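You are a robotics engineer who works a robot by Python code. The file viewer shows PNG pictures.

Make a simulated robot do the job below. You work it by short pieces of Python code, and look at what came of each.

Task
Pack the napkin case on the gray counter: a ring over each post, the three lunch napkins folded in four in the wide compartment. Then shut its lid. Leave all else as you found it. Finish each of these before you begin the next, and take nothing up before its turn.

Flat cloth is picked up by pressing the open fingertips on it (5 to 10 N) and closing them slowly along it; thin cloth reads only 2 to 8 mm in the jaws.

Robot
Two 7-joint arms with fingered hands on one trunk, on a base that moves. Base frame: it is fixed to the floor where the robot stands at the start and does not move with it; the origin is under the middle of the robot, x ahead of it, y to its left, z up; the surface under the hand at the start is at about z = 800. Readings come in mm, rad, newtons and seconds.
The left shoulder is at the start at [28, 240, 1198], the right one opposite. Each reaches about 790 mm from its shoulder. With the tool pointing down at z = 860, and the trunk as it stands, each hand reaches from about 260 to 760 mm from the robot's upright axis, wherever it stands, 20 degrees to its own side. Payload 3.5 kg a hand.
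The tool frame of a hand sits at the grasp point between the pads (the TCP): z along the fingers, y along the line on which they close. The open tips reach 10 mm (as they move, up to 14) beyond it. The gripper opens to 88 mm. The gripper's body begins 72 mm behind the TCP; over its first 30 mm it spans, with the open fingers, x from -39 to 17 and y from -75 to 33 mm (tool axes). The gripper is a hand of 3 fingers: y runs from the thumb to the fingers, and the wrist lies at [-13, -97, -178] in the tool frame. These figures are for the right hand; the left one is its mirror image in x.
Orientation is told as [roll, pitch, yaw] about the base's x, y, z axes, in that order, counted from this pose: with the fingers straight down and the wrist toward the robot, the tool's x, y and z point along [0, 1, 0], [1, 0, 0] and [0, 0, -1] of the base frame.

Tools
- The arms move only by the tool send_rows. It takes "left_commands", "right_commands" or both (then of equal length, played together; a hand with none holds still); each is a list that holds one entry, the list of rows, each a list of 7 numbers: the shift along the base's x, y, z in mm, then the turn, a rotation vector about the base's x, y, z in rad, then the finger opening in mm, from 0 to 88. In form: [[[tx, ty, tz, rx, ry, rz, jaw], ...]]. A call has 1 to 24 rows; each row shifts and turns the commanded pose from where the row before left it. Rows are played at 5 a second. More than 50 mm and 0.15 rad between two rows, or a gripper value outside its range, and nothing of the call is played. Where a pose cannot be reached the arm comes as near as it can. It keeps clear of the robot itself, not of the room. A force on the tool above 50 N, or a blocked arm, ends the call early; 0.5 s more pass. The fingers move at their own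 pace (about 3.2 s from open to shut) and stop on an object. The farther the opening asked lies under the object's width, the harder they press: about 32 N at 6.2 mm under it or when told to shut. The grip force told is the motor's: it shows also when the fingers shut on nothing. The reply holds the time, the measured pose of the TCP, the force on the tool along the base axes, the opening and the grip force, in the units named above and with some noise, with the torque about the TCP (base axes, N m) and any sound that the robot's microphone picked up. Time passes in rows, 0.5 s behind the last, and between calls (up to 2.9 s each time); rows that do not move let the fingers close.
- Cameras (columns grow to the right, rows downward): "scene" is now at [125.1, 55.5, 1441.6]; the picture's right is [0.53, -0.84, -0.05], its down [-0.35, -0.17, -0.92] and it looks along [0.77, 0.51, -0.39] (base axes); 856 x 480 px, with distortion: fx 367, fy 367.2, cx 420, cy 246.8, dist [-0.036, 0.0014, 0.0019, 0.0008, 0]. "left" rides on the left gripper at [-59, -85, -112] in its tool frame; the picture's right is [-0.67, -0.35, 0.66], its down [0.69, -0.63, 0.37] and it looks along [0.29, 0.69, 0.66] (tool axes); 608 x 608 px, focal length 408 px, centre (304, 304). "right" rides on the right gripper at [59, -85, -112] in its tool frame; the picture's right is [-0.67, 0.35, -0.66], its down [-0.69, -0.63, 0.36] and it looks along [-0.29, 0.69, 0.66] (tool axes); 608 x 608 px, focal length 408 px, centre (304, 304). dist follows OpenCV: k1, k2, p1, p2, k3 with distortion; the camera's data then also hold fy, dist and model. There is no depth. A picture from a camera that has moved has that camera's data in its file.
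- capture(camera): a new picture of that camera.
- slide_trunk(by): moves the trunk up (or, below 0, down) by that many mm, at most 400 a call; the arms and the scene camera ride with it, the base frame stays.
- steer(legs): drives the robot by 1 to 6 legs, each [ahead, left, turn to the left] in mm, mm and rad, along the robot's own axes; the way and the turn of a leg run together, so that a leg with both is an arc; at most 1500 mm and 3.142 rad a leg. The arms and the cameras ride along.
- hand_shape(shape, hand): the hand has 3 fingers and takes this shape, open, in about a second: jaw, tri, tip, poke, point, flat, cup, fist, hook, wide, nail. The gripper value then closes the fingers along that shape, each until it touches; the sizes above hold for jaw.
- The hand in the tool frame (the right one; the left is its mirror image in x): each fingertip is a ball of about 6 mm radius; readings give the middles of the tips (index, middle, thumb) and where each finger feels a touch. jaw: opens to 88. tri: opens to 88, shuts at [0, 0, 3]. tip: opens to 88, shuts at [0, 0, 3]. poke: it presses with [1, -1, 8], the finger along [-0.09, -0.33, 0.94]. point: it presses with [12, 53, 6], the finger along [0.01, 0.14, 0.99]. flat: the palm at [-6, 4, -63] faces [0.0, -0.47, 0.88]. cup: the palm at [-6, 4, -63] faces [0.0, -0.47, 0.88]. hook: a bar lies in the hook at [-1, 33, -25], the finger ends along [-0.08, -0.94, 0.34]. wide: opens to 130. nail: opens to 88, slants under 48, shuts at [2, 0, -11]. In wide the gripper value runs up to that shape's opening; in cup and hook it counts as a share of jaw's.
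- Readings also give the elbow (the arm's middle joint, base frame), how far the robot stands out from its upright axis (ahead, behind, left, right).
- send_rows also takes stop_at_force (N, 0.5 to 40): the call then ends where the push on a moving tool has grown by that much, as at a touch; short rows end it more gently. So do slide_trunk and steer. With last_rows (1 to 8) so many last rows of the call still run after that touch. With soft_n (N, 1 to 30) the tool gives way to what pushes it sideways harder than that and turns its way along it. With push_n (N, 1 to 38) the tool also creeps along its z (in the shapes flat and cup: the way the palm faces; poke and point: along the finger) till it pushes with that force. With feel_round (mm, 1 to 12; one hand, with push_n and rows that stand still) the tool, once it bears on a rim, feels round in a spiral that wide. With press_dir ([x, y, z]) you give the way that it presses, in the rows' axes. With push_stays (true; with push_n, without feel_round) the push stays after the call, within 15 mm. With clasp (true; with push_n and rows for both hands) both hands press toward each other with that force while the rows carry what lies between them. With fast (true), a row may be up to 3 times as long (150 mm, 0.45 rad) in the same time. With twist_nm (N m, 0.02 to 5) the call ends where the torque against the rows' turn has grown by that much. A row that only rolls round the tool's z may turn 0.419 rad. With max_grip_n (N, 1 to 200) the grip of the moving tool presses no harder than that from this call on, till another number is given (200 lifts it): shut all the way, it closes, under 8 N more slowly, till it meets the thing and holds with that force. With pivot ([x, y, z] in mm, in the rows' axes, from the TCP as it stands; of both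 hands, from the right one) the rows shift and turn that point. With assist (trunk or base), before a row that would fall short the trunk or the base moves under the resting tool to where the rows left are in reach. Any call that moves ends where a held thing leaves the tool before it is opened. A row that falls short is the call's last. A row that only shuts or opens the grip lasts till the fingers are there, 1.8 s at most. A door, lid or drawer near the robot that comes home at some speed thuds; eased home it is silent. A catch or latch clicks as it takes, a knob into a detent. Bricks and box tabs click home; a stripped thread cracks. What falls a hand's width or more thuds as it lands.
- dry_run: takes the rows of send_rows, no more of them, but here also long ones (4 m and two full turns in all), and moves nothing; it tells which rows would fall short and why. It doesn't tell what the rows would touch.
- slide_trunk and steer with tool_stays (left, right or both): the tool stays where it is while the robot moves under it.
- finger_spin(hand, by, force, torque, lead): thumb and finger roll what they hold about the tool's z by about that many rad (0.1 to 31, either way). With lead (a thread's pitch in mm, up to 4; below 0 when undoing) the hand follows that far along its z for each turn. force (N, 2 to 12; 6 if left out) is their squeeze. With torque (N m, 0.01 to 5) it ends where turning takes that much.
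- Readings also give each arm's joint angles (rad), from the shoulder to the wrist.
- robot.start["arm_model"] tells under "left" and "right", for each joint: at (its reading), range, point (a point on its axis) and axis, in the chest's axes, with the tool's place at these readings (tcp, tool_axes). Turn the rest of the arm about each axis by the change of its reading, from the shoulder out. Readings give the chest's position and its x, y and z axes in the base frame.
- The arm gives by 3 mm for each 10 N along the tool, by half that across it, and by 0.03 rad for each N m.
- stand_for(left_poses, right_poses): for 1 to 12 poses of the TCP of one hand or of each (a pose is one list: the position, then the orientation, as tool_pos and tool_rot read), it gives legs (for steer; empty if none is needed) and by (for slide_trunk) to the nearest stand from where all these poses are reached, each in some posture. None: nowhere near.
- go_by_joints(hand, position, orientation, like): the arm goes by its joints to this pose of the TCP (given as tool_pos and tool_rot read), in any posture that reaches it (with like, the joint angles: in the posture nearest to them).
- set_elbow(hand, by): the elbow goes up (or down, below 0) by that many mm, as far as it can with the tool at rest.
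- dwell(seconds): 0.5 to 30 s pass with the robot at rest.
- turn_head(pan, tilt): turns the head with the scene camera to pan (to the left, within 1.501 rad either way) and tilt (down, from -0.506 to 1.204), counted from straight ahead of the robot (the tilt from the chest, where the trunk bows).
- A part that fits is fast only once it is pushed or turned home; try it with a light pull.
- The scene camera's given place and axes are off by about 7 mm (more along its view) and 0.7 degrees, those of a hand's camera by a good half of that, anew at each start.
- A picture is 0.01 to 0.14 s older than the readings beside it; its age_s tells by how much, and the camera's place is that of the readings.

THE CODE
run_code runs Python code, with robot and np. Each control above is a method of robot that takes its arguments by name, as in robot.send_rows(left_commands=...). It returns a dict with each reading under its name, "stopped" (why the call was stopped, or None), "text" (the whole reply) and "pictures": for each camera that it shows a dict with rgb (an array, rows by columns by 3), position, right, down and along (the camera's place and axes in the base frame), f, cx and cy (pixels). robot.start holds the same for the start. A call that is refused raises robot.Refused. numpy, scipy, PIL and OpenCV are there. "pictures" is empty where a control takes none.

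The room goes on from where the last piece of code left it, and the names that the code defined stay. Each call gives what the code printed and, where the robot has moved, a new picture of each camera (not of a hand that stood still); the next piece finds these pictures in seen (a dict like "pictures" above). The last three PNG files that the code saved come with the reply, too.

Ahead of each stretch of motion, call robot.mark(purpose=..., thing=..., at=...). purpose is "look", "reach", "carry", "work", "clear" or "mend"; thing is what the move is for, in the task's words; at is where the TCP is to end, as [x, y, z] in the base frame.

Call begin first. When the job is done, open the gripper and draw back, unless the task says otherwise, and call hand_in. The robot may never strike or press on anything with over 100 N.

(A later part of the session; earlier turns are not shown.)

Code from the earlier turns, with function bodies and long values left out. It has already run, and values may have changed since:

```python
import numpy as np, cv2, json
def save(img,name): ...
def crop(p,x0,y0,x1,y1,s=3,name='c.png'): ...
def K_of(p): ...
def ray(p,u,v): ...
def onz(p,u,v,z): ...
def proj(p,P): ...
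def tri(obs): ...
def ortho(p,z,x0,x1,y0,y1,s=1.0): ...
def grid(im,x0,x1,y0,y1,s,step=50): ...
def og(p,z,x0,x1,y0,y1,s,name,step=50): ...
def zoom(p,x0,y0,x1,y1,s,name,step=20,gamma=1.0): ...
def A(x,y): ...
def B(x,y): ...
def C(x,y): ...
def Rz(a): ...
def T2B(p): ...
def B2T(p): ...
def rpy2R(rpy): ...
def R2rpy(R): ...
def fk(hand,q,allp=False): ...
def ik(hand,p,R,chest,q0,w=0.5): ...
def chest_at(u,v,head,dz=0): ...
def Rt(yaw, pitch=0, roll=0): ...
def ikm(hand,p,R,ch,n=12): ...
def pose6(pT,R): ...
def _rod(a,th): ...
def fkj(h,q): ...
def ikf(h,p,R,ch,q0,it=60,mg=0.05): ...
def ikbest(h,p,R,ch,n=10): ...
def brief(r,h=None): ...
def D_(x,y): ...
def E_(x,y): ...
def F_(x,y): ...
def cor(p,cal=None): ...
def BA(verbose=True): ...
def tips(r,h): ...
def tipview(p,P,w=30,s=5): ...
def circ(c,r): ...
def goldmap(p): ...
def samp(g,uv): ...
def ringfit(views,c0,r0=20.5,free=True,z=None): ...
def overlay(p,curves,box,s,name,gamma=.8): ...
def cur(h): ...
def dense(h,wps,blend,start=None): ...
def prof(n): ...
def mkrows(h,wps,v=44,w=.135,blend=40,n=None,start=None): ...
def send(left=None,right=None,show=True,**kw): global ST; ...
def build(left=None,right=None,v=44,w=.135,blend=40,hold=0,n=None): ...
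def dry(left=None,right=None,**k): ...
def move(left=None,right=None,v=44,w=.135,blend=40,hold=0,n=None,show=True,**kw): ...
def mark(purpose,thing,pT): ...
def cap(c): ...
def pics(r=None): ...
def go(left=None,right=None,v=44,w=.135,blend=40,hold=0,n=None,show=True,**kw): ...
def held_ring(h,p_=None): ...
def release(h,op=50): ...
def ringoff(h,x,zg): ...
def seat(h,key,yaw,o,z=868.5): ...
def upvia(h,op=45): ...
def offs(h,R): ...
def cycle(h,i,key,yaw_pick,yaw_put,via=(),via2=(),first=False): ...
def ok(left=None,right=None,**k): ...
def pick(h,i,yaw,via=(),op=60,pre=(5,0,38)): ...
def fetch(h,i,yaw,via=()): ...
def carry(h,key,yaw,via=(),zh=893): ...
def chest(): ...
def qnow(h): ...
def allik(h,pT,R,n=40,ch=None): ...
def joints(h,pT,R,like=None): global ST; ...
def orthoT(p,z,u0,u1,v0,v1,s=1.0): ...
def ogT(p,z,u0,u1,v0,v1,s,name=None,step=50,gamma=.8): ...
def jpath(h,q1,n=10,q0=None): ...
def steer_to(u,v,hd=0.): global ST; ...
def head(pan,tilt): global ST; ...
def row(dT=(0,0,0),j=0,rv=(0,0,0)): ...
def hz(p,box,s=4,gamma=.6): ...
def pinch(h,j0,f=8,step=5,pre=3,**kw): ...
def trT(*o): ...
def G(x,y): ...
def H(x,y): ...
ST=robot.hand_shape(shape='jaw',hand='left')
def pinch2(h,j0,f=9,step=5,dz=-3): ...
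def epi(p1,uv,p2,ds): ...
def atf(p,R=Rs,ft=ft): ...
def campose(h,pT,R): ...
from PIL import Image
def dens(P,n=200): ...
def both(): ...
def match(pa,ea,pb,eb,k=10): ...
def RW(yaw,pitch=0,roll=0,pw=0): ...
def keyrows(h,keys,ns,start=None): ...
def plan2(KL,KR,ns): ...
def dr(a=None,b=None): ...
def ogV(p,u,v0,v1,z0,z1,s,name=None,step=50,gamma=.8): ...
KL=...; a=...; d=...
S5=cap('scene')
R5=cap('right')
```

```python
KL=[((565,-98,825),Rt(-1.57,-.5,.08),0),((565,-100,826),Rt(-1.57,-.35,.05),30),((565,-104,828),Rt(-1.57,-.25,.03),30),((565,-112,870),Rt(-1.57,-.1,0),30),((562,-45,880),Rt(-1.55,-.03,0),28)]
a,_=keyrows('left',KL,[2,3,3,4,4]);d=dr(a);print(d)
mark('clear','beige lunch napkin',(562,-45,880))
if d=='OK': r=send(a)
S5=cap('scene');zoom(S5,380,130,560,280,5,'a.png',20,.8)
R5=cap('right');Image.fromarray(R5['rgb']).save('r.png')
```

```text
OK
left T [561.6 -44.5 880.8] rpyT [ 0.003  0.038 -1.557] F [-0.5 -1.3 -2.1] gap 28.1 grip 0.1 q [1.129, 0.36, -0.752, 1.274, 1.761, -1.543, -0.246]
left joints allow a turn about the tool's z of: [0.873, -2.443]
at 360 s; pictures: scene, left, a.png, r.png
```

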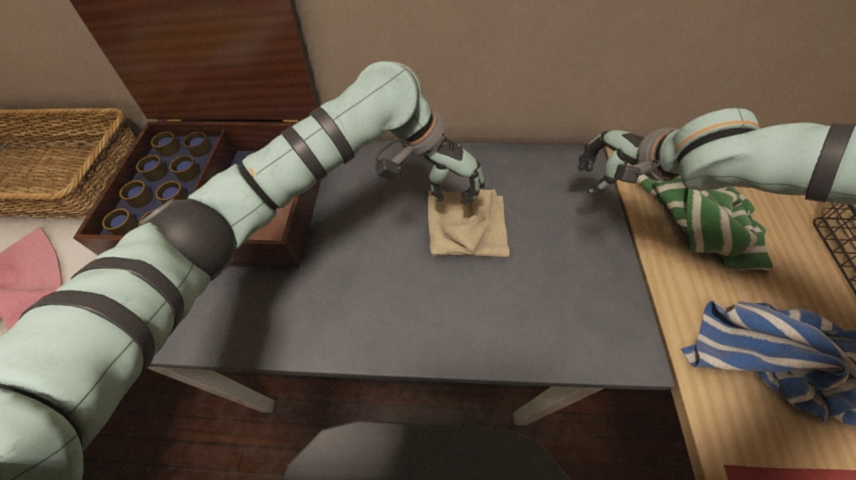

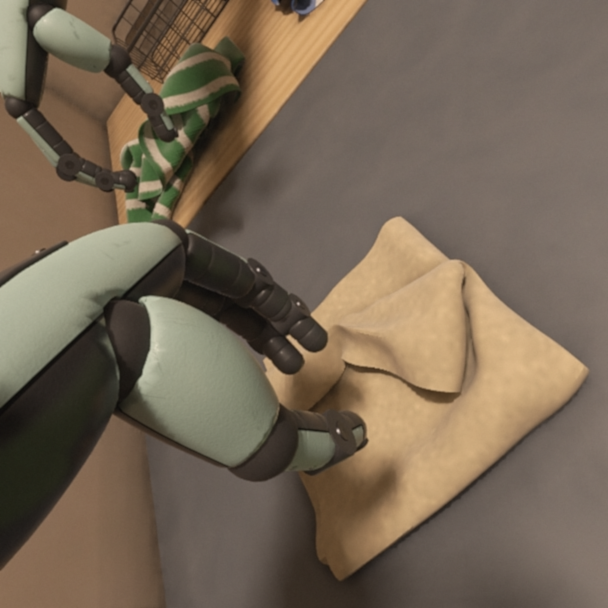

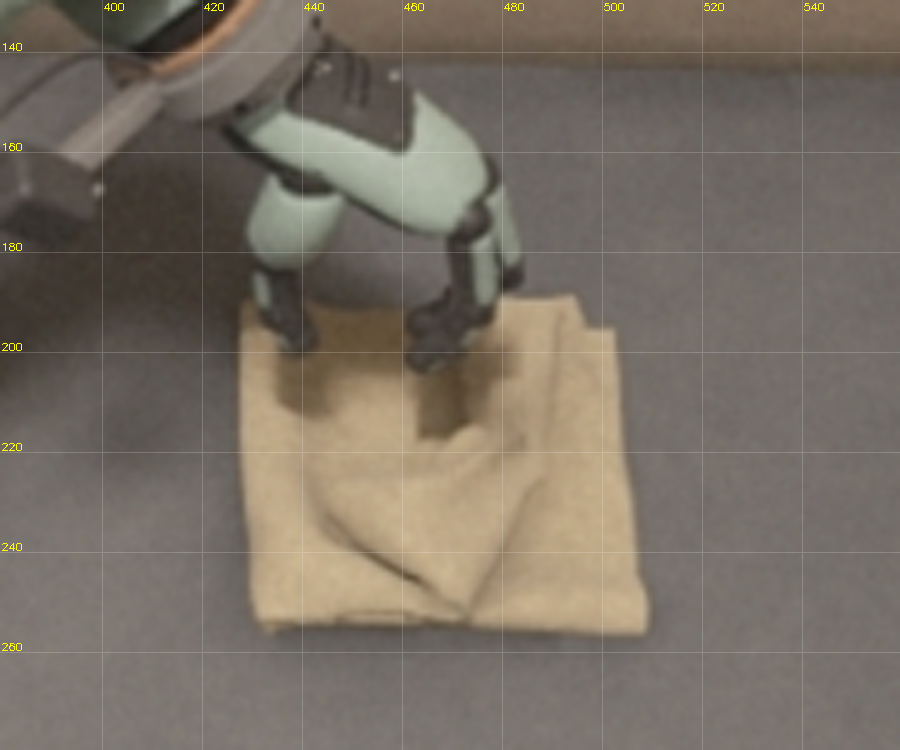

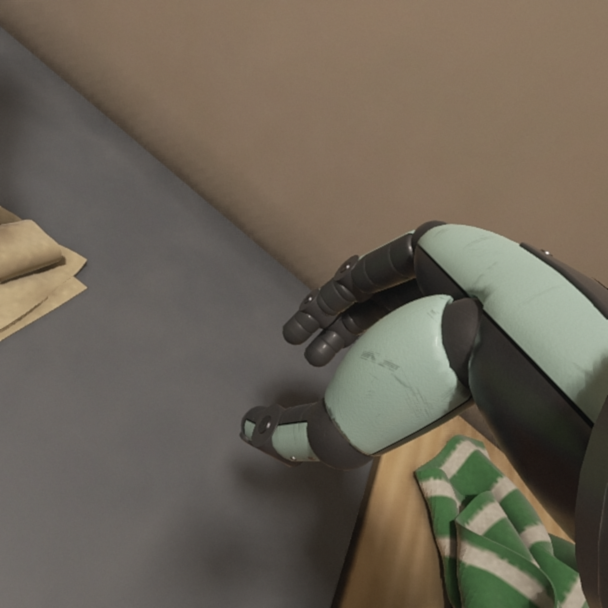

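```python
L5=cap('left')
zoom(L5,260,200,608,600,2,'a.png',20,.8)
ogT(L5,815,470,670,-180,30,4,'b.png',20);
ogT(S5,815,470,670,-180,30,4,'c.png',20);
print(trT((S5,442.5,227),(L5,461,393)),trT((S5,473,252),(L5,463,263)),trT((S5,433,254),(L5,588,371)),trT((S5,428,191),(L5,339,580)))
```

```text
(array([532.2, -29.6, 831.8]), [0.9, 4.1]) (array([494.7, -83.2, 816.4]), [0.3, 0.9]) (array([492.2, -15.2, 808.6]), [0.7, 3.8]) (array([634.2,  -2.9, 807.5]), [0.6, 2.4])
at 360 s; pictures: a.png, b.png, c.png
```

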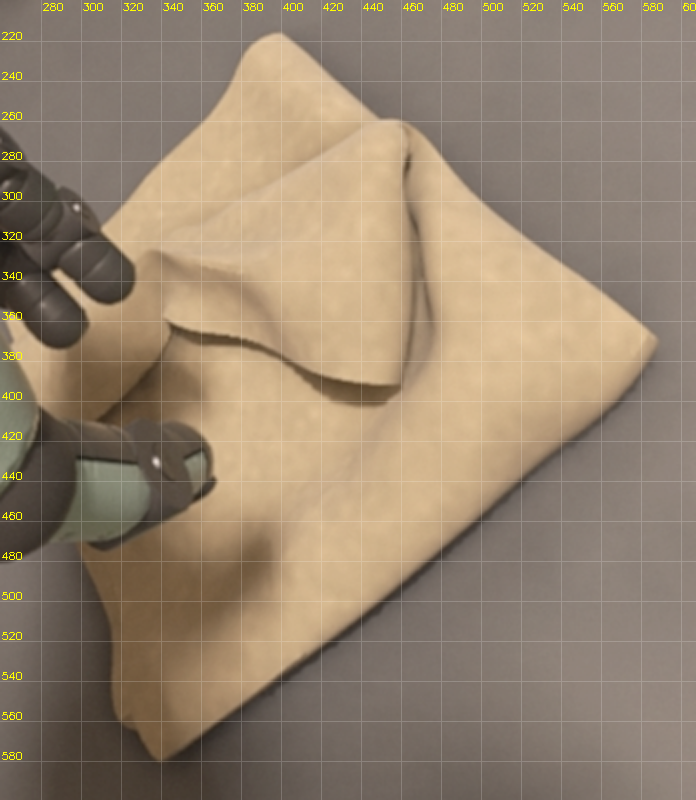

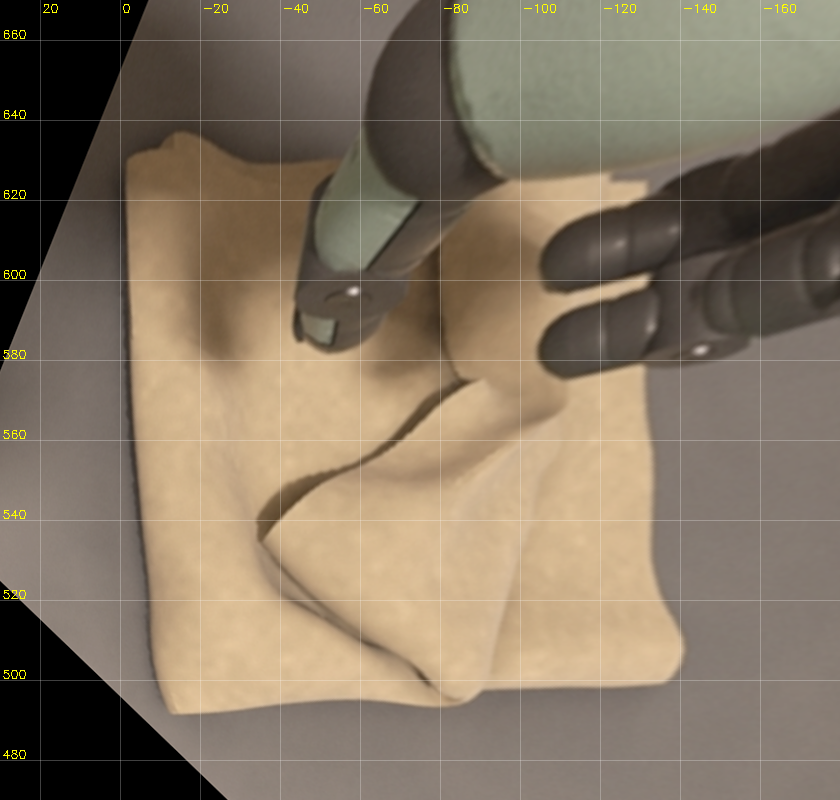

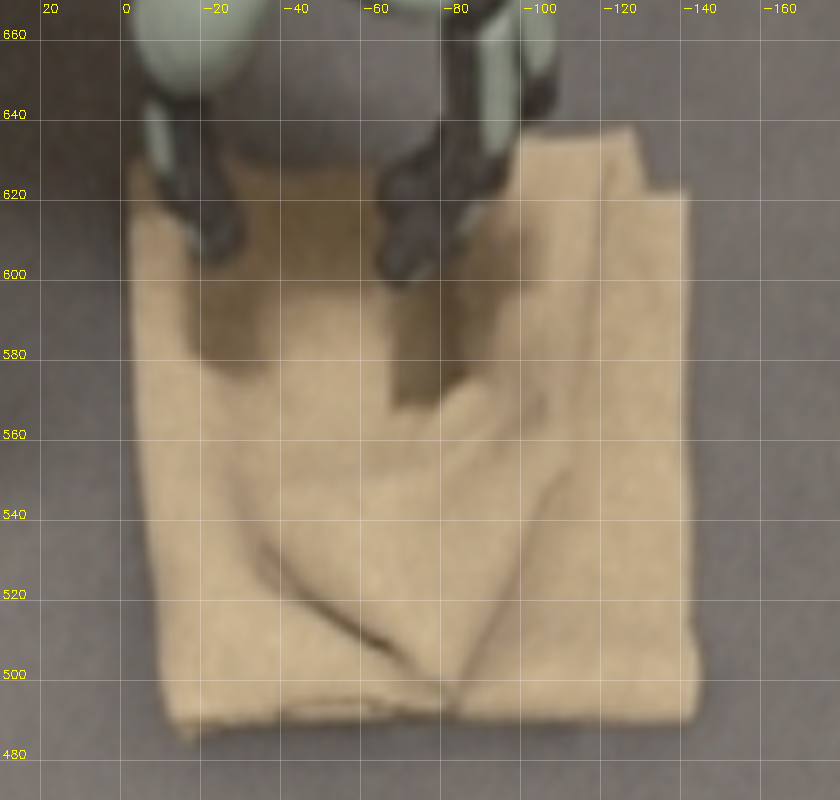

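```python
Rp=Rt(-1.56,-.03)
mark('reach','beige lunch napkin',(563,-11,812))
go([((562.5,-14,850),Rp,25),((562.5,-11,818),Rp,25)],None,v=22,blend=15)
r=pinch2('left',25,f=7,dz=-3)
```

```text
left T [562.4 -11.1 817.6] rpyT [-0.002  0.028 -1.557] F [-1.3  0.2 -0.1] gap 26.6 grip 0.1 q [1.007, 0.372, -0.735, 1.216, 1.714, -1.464, -0.429]
left joints allow a turn about the tool's z of: [0.873, -2.443]
left T [562.1 -11.7 811.5] rpyT [ 0.     0.023 -1.557] F [-0.6 -2.9  8.3] gap 25.2 grip 0.1 q [0.998, 0.363, -0.733, 1.201, 1.705, -1.449, -0.454]
left joints allow a turn about the tool's z of: [0.698, -2.443]
[[-4.7, 17.3, 3.6], [8.7, 18.1, 3.3], [0.3, -19.3, 1.6]]
STOPPED: stopped in row 4 (left hand): the held thing left the tool; the commanded pose is now the measured one
left T [561.6 -11.1 809.5] rpyT [ 0.     0.028 -1.557] F [-2.2 -2.6  3. ] gap 6.7 grip 19.7 q [0.997, 0.363, -0.737, 1.201, 1.702, -1.45, -0.45]
left joints allow a turn about the tool's z of: [0.698, -2.443] | stopped in row 4 (left hand): the held thing left the tool; the commanded pose is now the measured one
[[-5.3, 5.9, 1.0], [9.0, 5.7, 0.2], [-0.6, -0.6, -0.6]]
at 364 s; pictures: scene, left
```

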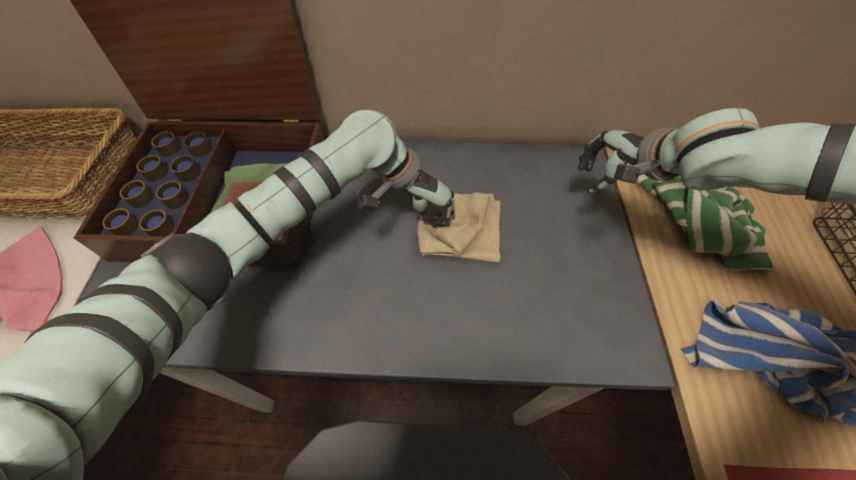

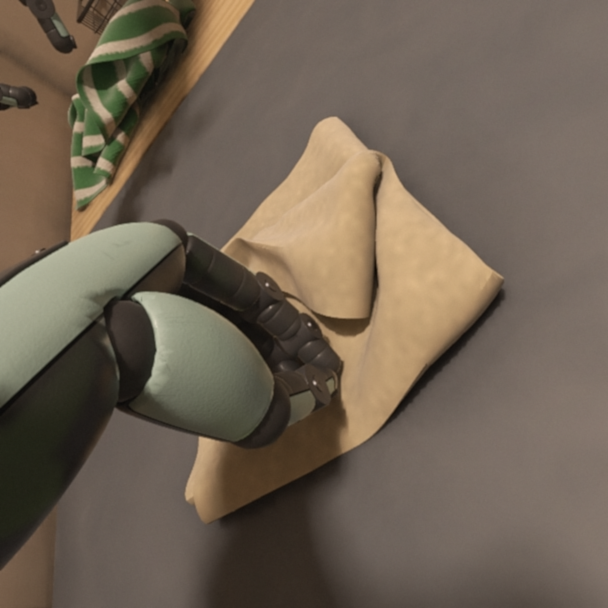

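```python
L5=cap('left');S5=cap('scene')
zoom(L5,170,100,530,540,2,'a.png',20,.8)
ogT(L5,808,470,670,-150,50,4,'b.png',20);
ogT(S5,808,470,670,-150,50,4,'c.png',20);
print([B2T(t).round(1) for t in tips(ST,'left')])
```

```text
[array([556.4, -17.1, 808.3]), array([570.7, -16.7, 809.1]), array([561. , -10.6, 810.1])]
at 365 s; pictures: a.png, b.png, c.png
```

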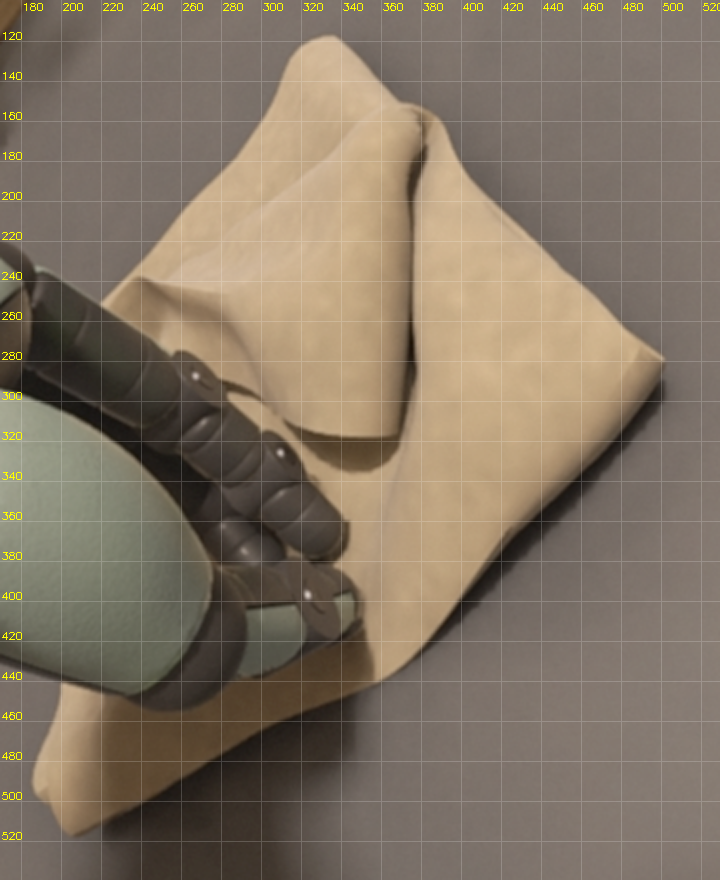

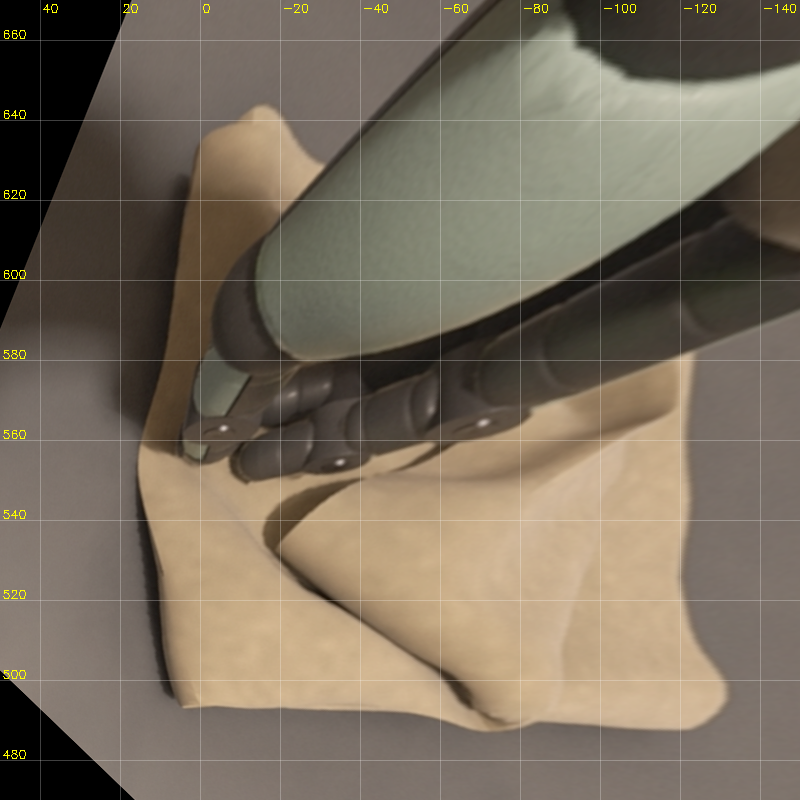

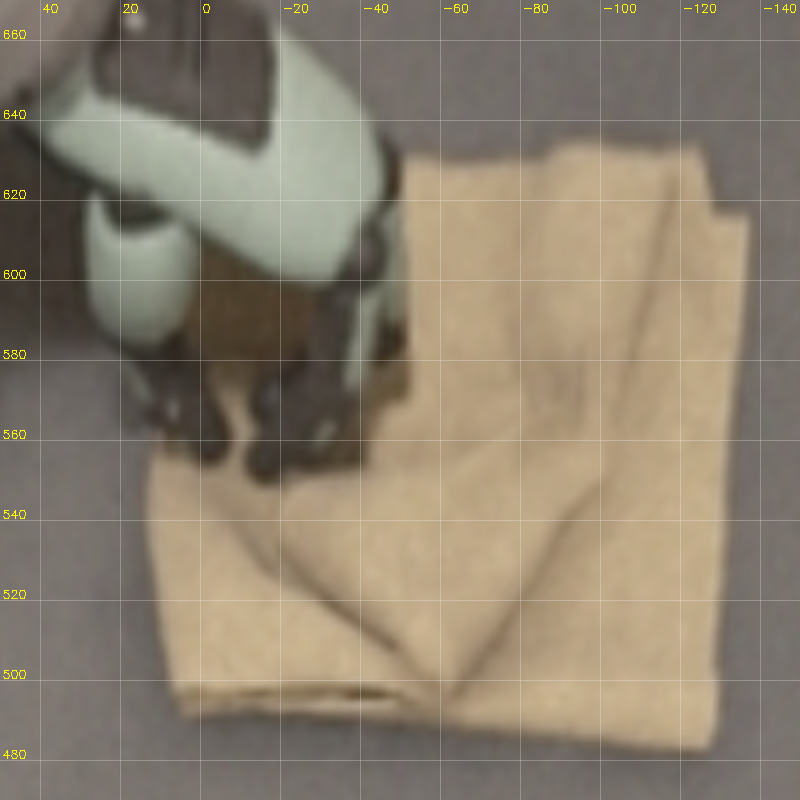

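```python
Rp=Rt(-1.62,.13)
mark('mend','beige lunch napkin',(564,3,811))
KL=[((562,-9,828),Rt(-1.57,0),14),((563,0,836),Rt(-1.6,.08),30),((564,3,832),Rp,30),((564,3,816),Rp,30)]
a,_=keyrows('left',KL,[2,3,2,3]);d=dr(a);print(d)
r=send(a);print([B2T(t).round(1) for t in tips(r,'left')])
L5=r['pictures']['left'];S5=cap('scene')
ogT(S5,808,470,670,-150,50,4,'c.png',20);
```

```text
OK
left T [564.5   3.4 815.2] rpyT [ 0.    -0.129 -1.62 ] F [-0.8 -0.3 -2. ] gap 28.5 grip 0.0 q [0.941, 0.387, -0.635, 1.175, 1.854, -1.461, -0.658]
left joints allow a turn about the tool's z of: [0.873, -2.443]
[array([559.1, -17.3, 813.9]), array([574.3, -18.4, 814.2]), array([565. ,  23.7, 809.6])]
Traceback (most recent call last):
  File "code147", line 6, in <module>
    L5=r['pictures']['left'];S5=cap('scene')
       ~~~~~~~~~~~~~^^^^^^^^
KeyError: 'left'
at 367 s; pictures: scene, left
```

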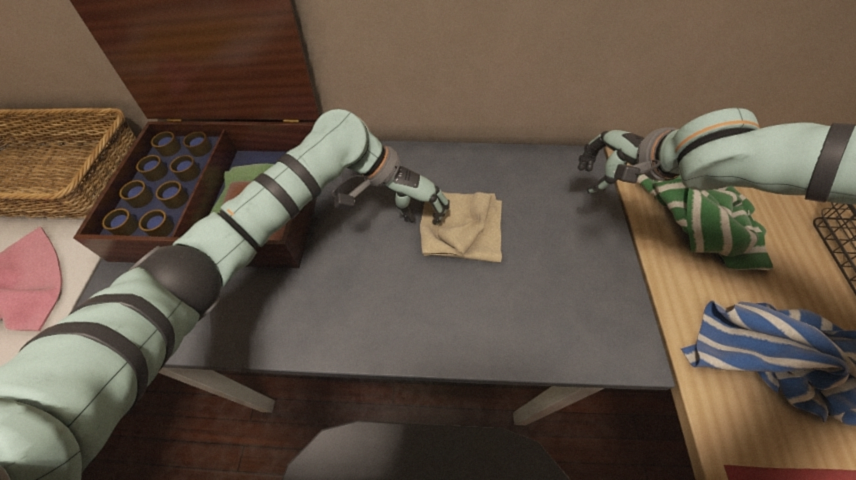

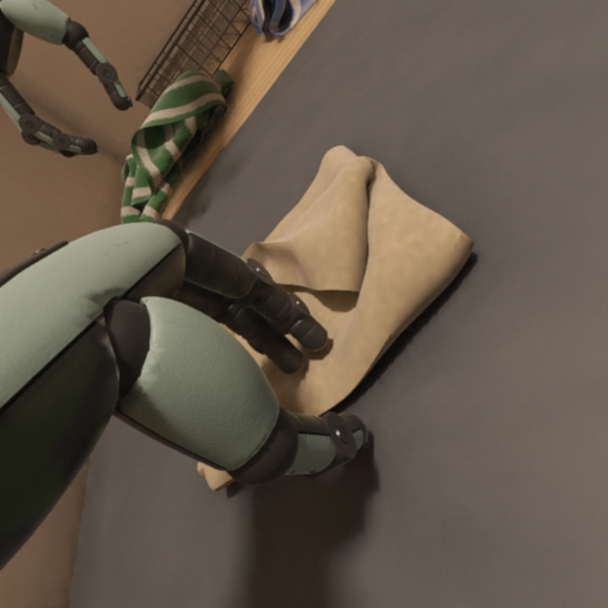

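```python
r=pinch2('left',30,f=6,dz=-2.5)
```

```text
left T [564.6   2.9 812.6] rpyT [ 0.002 -0.124 -1.621] F [-1.1 -0.3  7.5] gap 28.5 grip 0.0 q [0.942, 0.382, -0.639, 1.162, 1.847, -1.457, -0.667]
left joints allow a turn about the tool's z of: [0.698, -2.443]
left_touch: [-, -, [-3.0, -24.8, 10.6]]
[[-4.4, 20.6, 4.0], [10.9, 21.0, 3.7], [0.1, -21.3, 2.6]]
left T [563.8   1.7 809.5] rpyT [ 0.002 -0.133 -1.621] F [-2.6 -0.1  5.6] gap 0.0 grip 20.3 q [0.935, 0.377, -0.635, 1.155, 1.847, -1.45, -0.681]
left joints allow a turn about the tool's z of: [0.698, -2.443]
[[-4.5, 0.9, 3.2], [9.2, -1.3, 2.1], [1.6, 2.7, 1.8]]
at 372 s; pictures: scene, left
```

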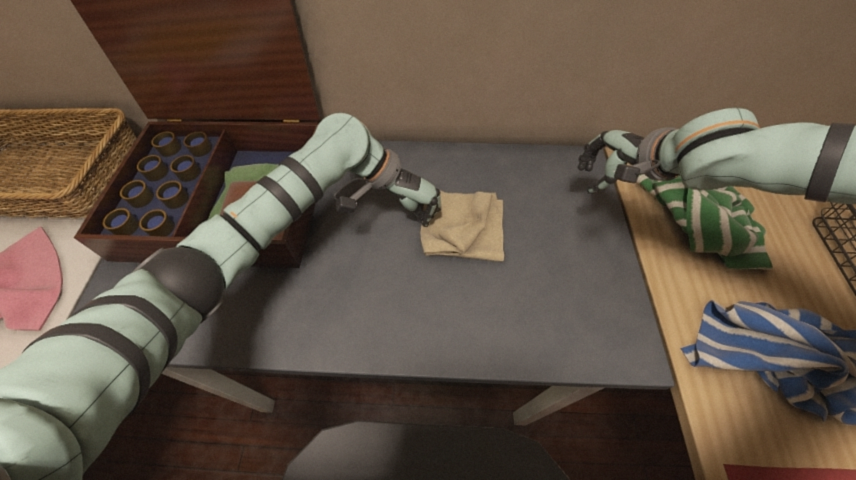

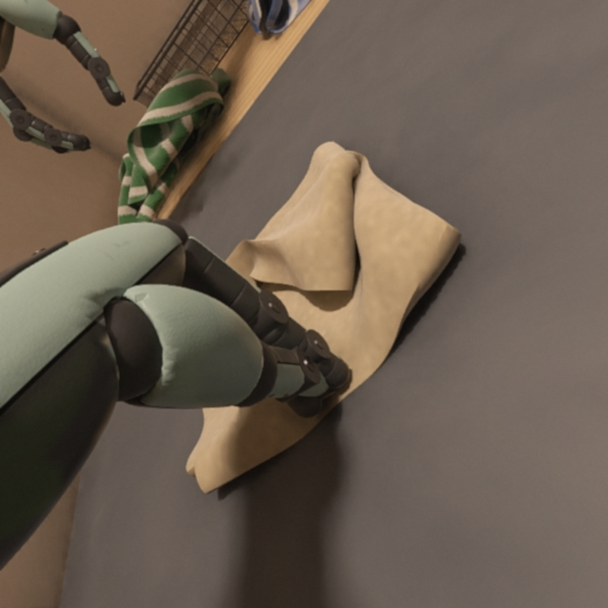

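```python
L5=cap('left');S5=cap('scene')
ogT(L5,806,470,670,-150,50,4,'b.png',20);
ogT(S5,808,470,670,-150,50,4,'c.png',20);
print([B2T(t).round(1) for t in tips(ST,'left')])
```

```text
[array([5.593e+02, 6.000e-01, 8.064e+02]), array([573. ,   2.2, 807.3]), array([565.3,  -1.3, 808.1])]
at 374 s; pictures: b.png, c.png
```

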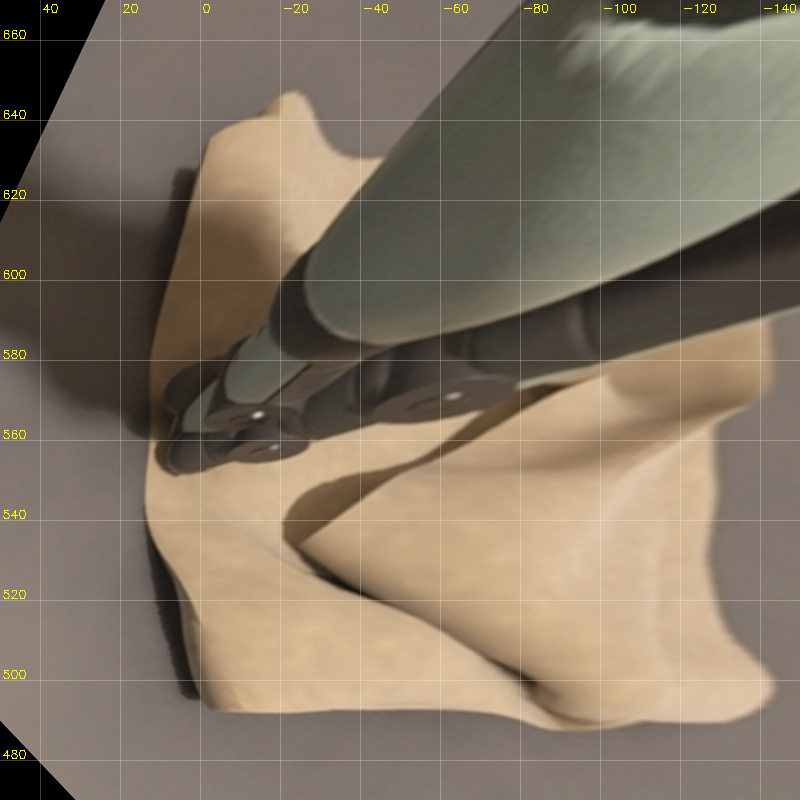

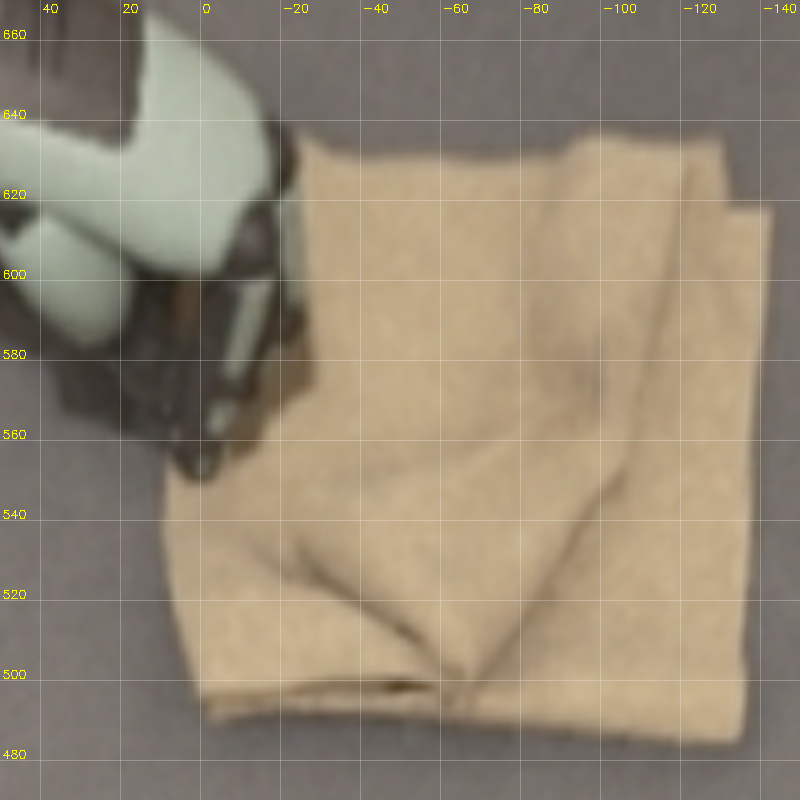

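```python
Rp=Rt(-1.62,.045)
mark('mend','beige lunch napkin',(567,-8,811))
KL=[((565,0,830),Rt(-1.62,.1),16),((567,-7,836),Rp,34),((567,-8,832),Rp,34),((567,-8,815),Rp,34)]
a,_=keyrows('left',KL,[2,3,2,3]);d=dr(a);print(d)
r=send(a);print([B2T(t).round(1) for t in tips(r,'left')])
r=send(left=[row((0,0,-2.5),34)]+[row(j=34)]*4,push_n=9);print([B2T(t).round(1) for t in tips(r,'left')]);print([l for l in r['text'].split('\n') if 'touch' in l])
```

```text
OK
left T [567.4  -8.3 810.7] rpyT [-0.002 -0.04  -1.62 ] F [-0.5 -1.4 -0.7] gap 34.0 grip 0.0 q [0.995, 0.353, -0.691, 1.133, 1.789, -1.466, -0.595]
left joints allow a turn about the tool's z of: [0.698, -2.443]
[array([561.1, -31.5, 808.7]), array([575.4, -31.6, 809.6]), array([569.2,  15.1, 807. ])]
left T [567.8  -8.4 810.6] rpyT [ 0.    -0.033 -1.62 ] F [-1.5  0.7  9.7] gap 34.0 grip 0.1 q [1.0, 0.349, -0.695, 1.124, 1.787, -1.468, -0.597]
left joints allow a turn about the tool's z of: [0.698, -2.443]
left_touch: [-, -, [-3.2, -27.2, 9.9]]
[array([561.5, -31.5, 808.5]), array([575.8, -31.7, 809.4]), array([568.7,  14.5, 806.6])]
['left_touch: [-, -, [-3.2, -27.2, 9.9]]']
at 379 s; pictures: scene, left
```

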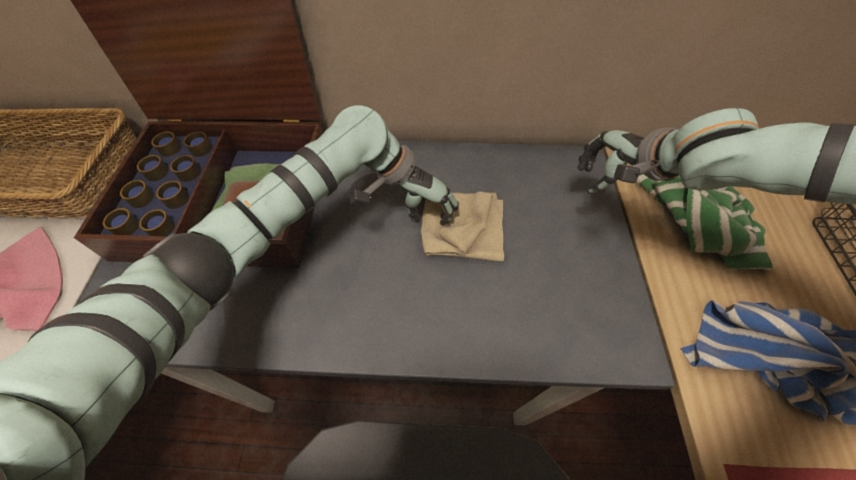

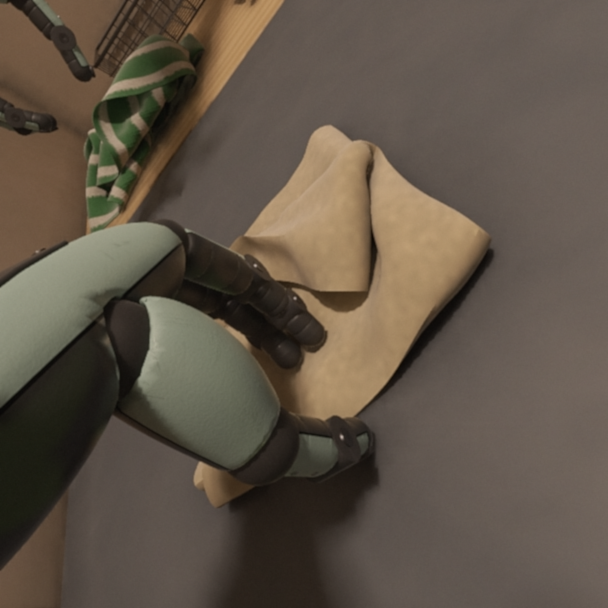

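```python
rows=[row(j=34,rv=(.03,-.0015,0)),row(j=34)]+[row(j=j) for j in (30,26,22,18,14,10,5,0,0,0)]
r=send(left=rows,push_n=9);print(r['left_fingertips'],[l for l in r['text'].split('\n') if 'touch' in l])
```

```text
left T [567.6  -9.5 809.8] rpyT [-0.002 -0.016 -1.62 ] F [-2.6 -0.3  8.3] gap 7.4 grip 20.0 q [1.007, 0.347, -0.705, 1.122, 1.777, -1.473, -0.579]
left joints allow a turn about the tool's z of: [0.698, -2.443]
[[-5.9, 7.9, 2.5], [10.0, 5.6, 1.2], [-1.2, -2.4, 0.0]] []
at 383 s; pictures: scene, left
```

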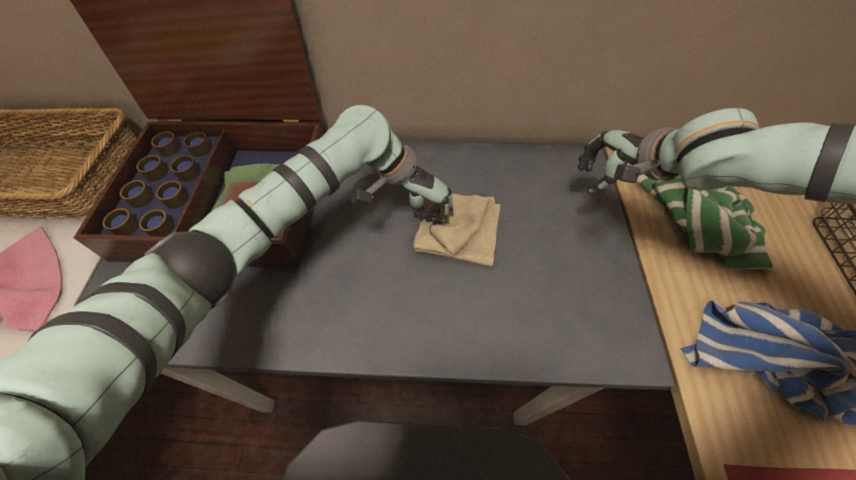

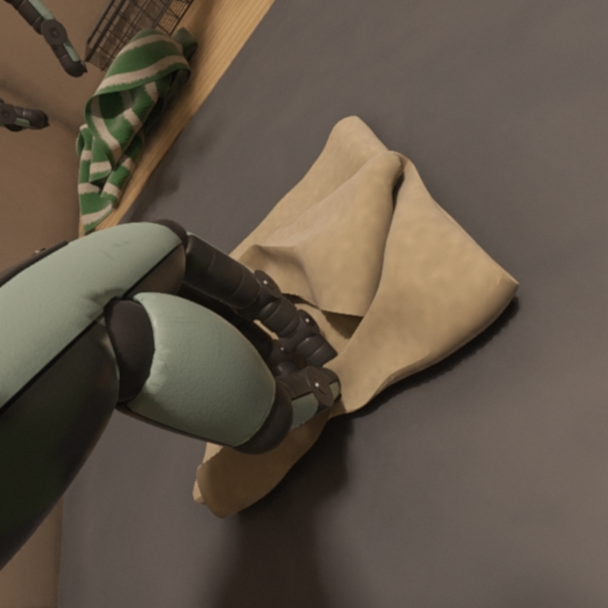

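```python
KL=[((566,-18,860),Rt(-1.62,0),0),((550,-15,940),Rt(-1.5,0),0),((490,50,978),Rt(-1.15,-.05),0)]
a,_=keyrows('left',KL,[4,4,5]);d=dr(a);print(d)
mark('carry','beige lunch napkin',(655,308,842))
r=send(a+[row(j=0)]*3)
S5=cap('scene');R5=cap('right');zoom(S5,300,90,500,270,5,'a.png',20,.8);Image.fromarray(R5['rgb']).save('r.png')
```

```text
OK
left T [490.3  51.3 973.7] rpyT [ 0.002  0.057 -1.148] F [ 0.6 -1.6  0.3] gap 1.1 grip 19.8 q [1.08, 0.831, -0.733, 1.986, 1.765, -1.578, 0.529]
left joints allow a turn about the tool's z of: [1.571, -2.443]
at 386 s; pictures: scene, left, a.png, r.png
```

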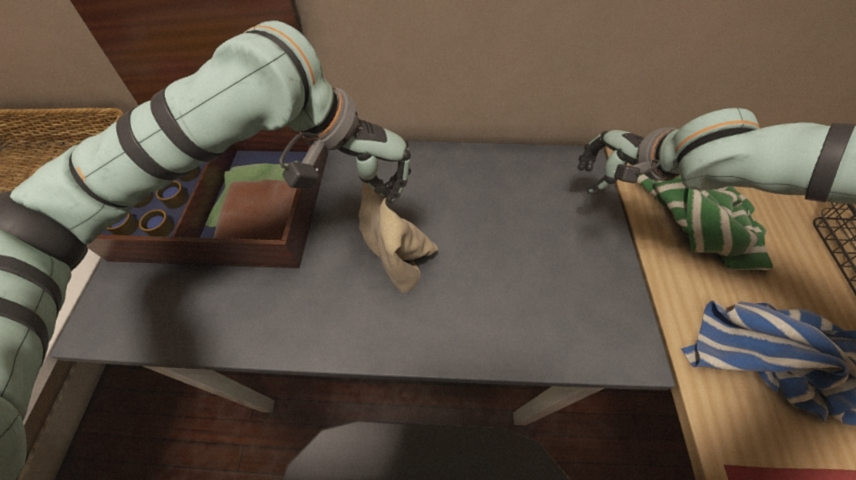

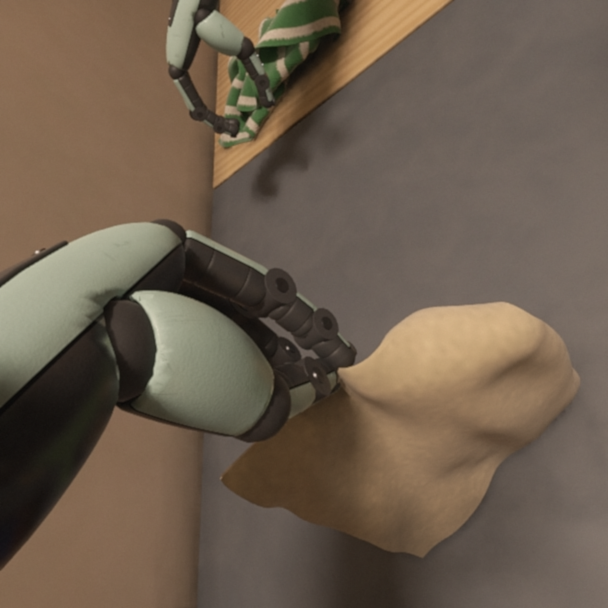

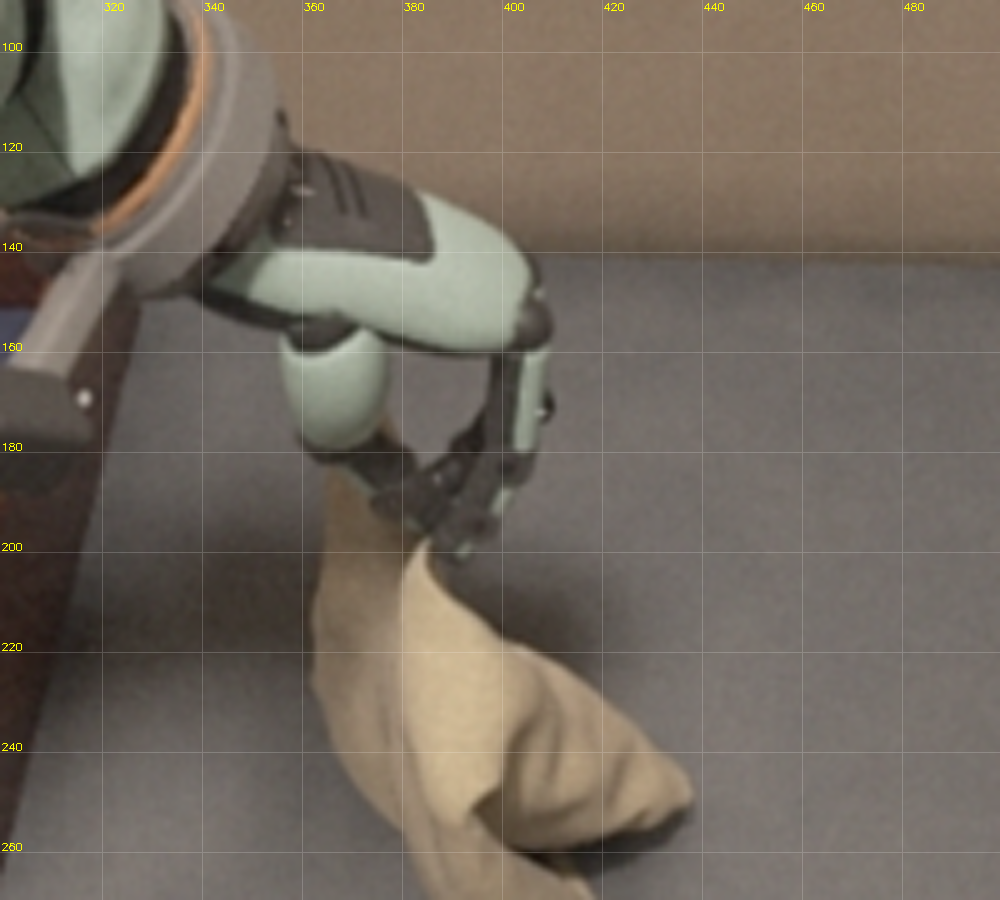

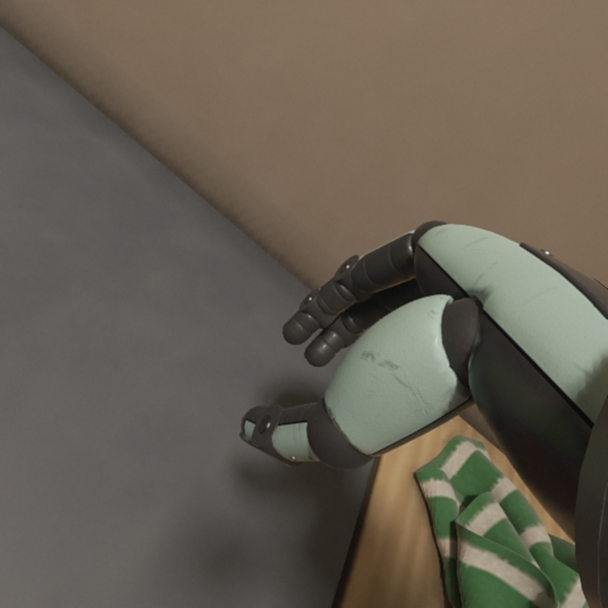

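```python
S5=cap('scene');L5=cap('left')
zoom(S5,340,170,460,305,7,'a.png',10,.8);zoom(L5,200,270,608,580,2,'b.png',20,.7)
r=robot.dwell(seconds=0.5) if False else None
print(trT((S5,405,292),(L5,580,381)),trT((S5,362,222),(L5,423,556)))
```

```text
(array([425.3,  29.9, 793.4]), [1.3, 4.2]) (array([531.7, 112.1, 835.1]), [3.1, 10.5])
at 388 s; pictures: a.png, b.png
```

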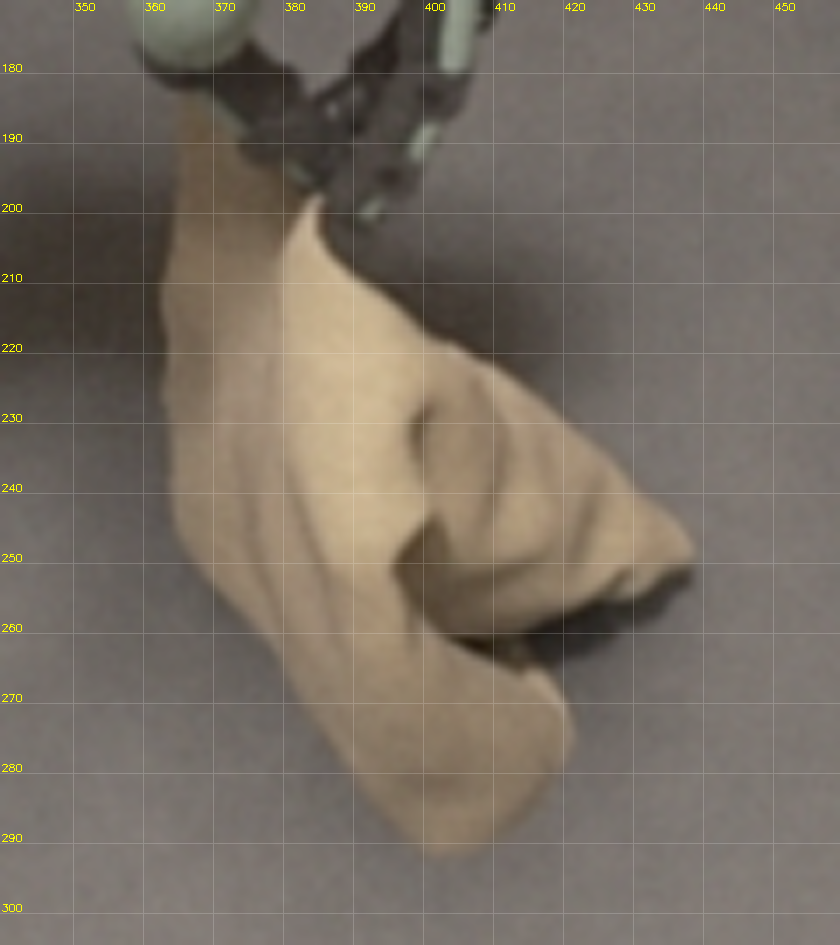

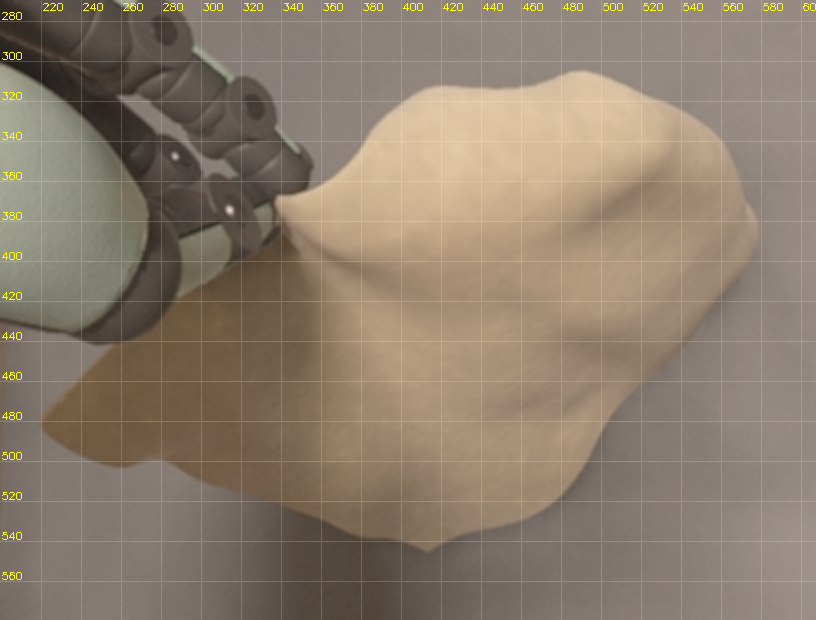

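```python
for s_,l_ in [((396,251),(485,305)),((396,251),(555,335)),((401,243),(485,305)),((402,218),(415,313)),((364,246),(413,545)),((364,246),(475,522)),((362,212),(413,545)),((405,292),(578,385)),((421,274),(555,335)),((377,172),(221,482))]:
    print(s_,l_,trT((S5,*s_),(L5,*l_)))
print(B2T(L5['position']).round())
for z in (800,830,860): print(z,B2T(onz(cor(S5),438,249,z)).round(),B2T(onz(cor(S5),405,292,z)).round())
```

```text
(396, 251) (485, 305) (array([429.7,  30.6, 930.9]), [5.2, 19.7])
(396, 251) (555, 335) (array([421. ,  38.8, 926. ]), [4.5, 18.6])
(401, 243) (485, 305) (array([434.3,  27.7, 934.1]), [0.5, 1.8])
(402, 218) (415, 313) (array([457.2,  28.5, 954.9]), [1.8, 6.3])
(364, 246) (413, 545) (array([594.1, 125.1, 685.2]), [7.0, 18.3])
(364, 246) (475, 522) (array([500.1, 102.2, 815.4]), [0.6, 1.9])
(362, 212) (413, 545) (array([510.5, 102.6, 890. ]), [4.4, 16.9])
(405, 292) (578, 385) (array([427.6,  30.5, 787.9]), [1.5, 4.6])
(421, 274) (555, 335) (array([429. ,   8.5, 842.6]), [5.9, 18.5])
(377, 172) (221, 482) (array([547. ,  73.8, 959. ]), [5.9, 20.4])
[ 403.   99. 1091.]
800 [508. -24. 800.] [424.  28. 800.]
830 [490. -24. 830.] [410.  26. 830.]
860 [472. -23. 860.] [396.  23. 860.]
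at 388 s; pictures: none, as the robot has not moved
```

```python
best=None
for pT,R in [((540,-215,880),Rt(1.3,.5)),((520,-230,890),Rt(1.3,.4)),((540,-200,870),Rt(1.5,.6,.0)),((560,-200,870),Rt(1.7,.6,.0)),((540,-200,870),Rt(1.3,.7,.0))]:
    cp=campose('right',pT,R)
    q=[np.round(proj(cp,T2B(np.array(x,float)))).tolist() for x in [(490,51,974),(424,28,805),(490,-24,830),(530,100,830)]]
    print(pT,ok(None,[(pT,R,30)]),B2T(cp['position']).round(),q)
```

```text
(540, -215, 880) OK [ 449. -323.  938.] [[[283.0, 42.0]], [[64.0, 140.0]], [[151.0, 202.0]], [[199.0, 187.0]]]
(520, -230, 890) OK [ 431. -332.  960.] [[[310.0, 46.0]], [[107.0, 144.0]], [[185.0, 204.0]], [[229.0, 181.0]]]
(540, -200, 870) OK [ 472. -329.  914.] [[[312.0, 112.0]], [[108.0, 195.0]], [[182.0, 247.0]], [[229.0, 246.0]]]
(560, -200, 870) OK [ 519. -340.  914.] [[[333.0, 141.0]], [[142.0, 216.0]], [[201.0, 258.0]], [[256.0, 273.0]]]
(540, -200, 870) OK [ 446. -316.  901.] [[[252.0, 83.0]], [[23.0, 172.0]], [[124.0, 232.0]], [[163.0, 226.0]]]
at 388 s; pictures: scene
```

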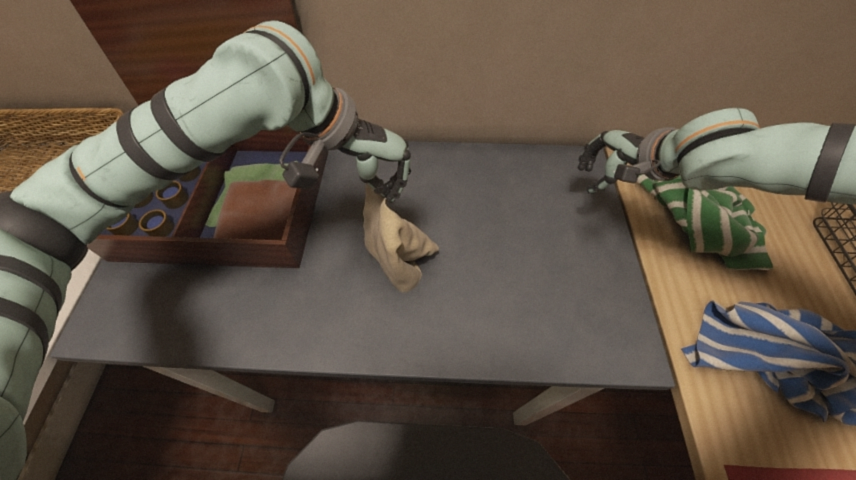

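```python
mark('look','beige lunch napkin',(530,-210,885))
r=go(None,[((530,-210,885),Rt(1.4,.45),30)])
R5=cap('right');S5=cap('scene')
zoom(R5,60,20,380,300,3,'a.png',20,.7)
```

```text
right T [ 529.2 -210.4  885.5] rpyT [ 0.    -0.45   1.402] F [0.5 0.9 0.8] gap 31.4 grip 0.0 q [1.648, 1.168, -2.171, 1.576, 0.227, 0.864, 0.627]
right joints allow a turn about the tool's z of: [0.698, -4.363]
at 391 s; pictures: scene, right, a.png
```

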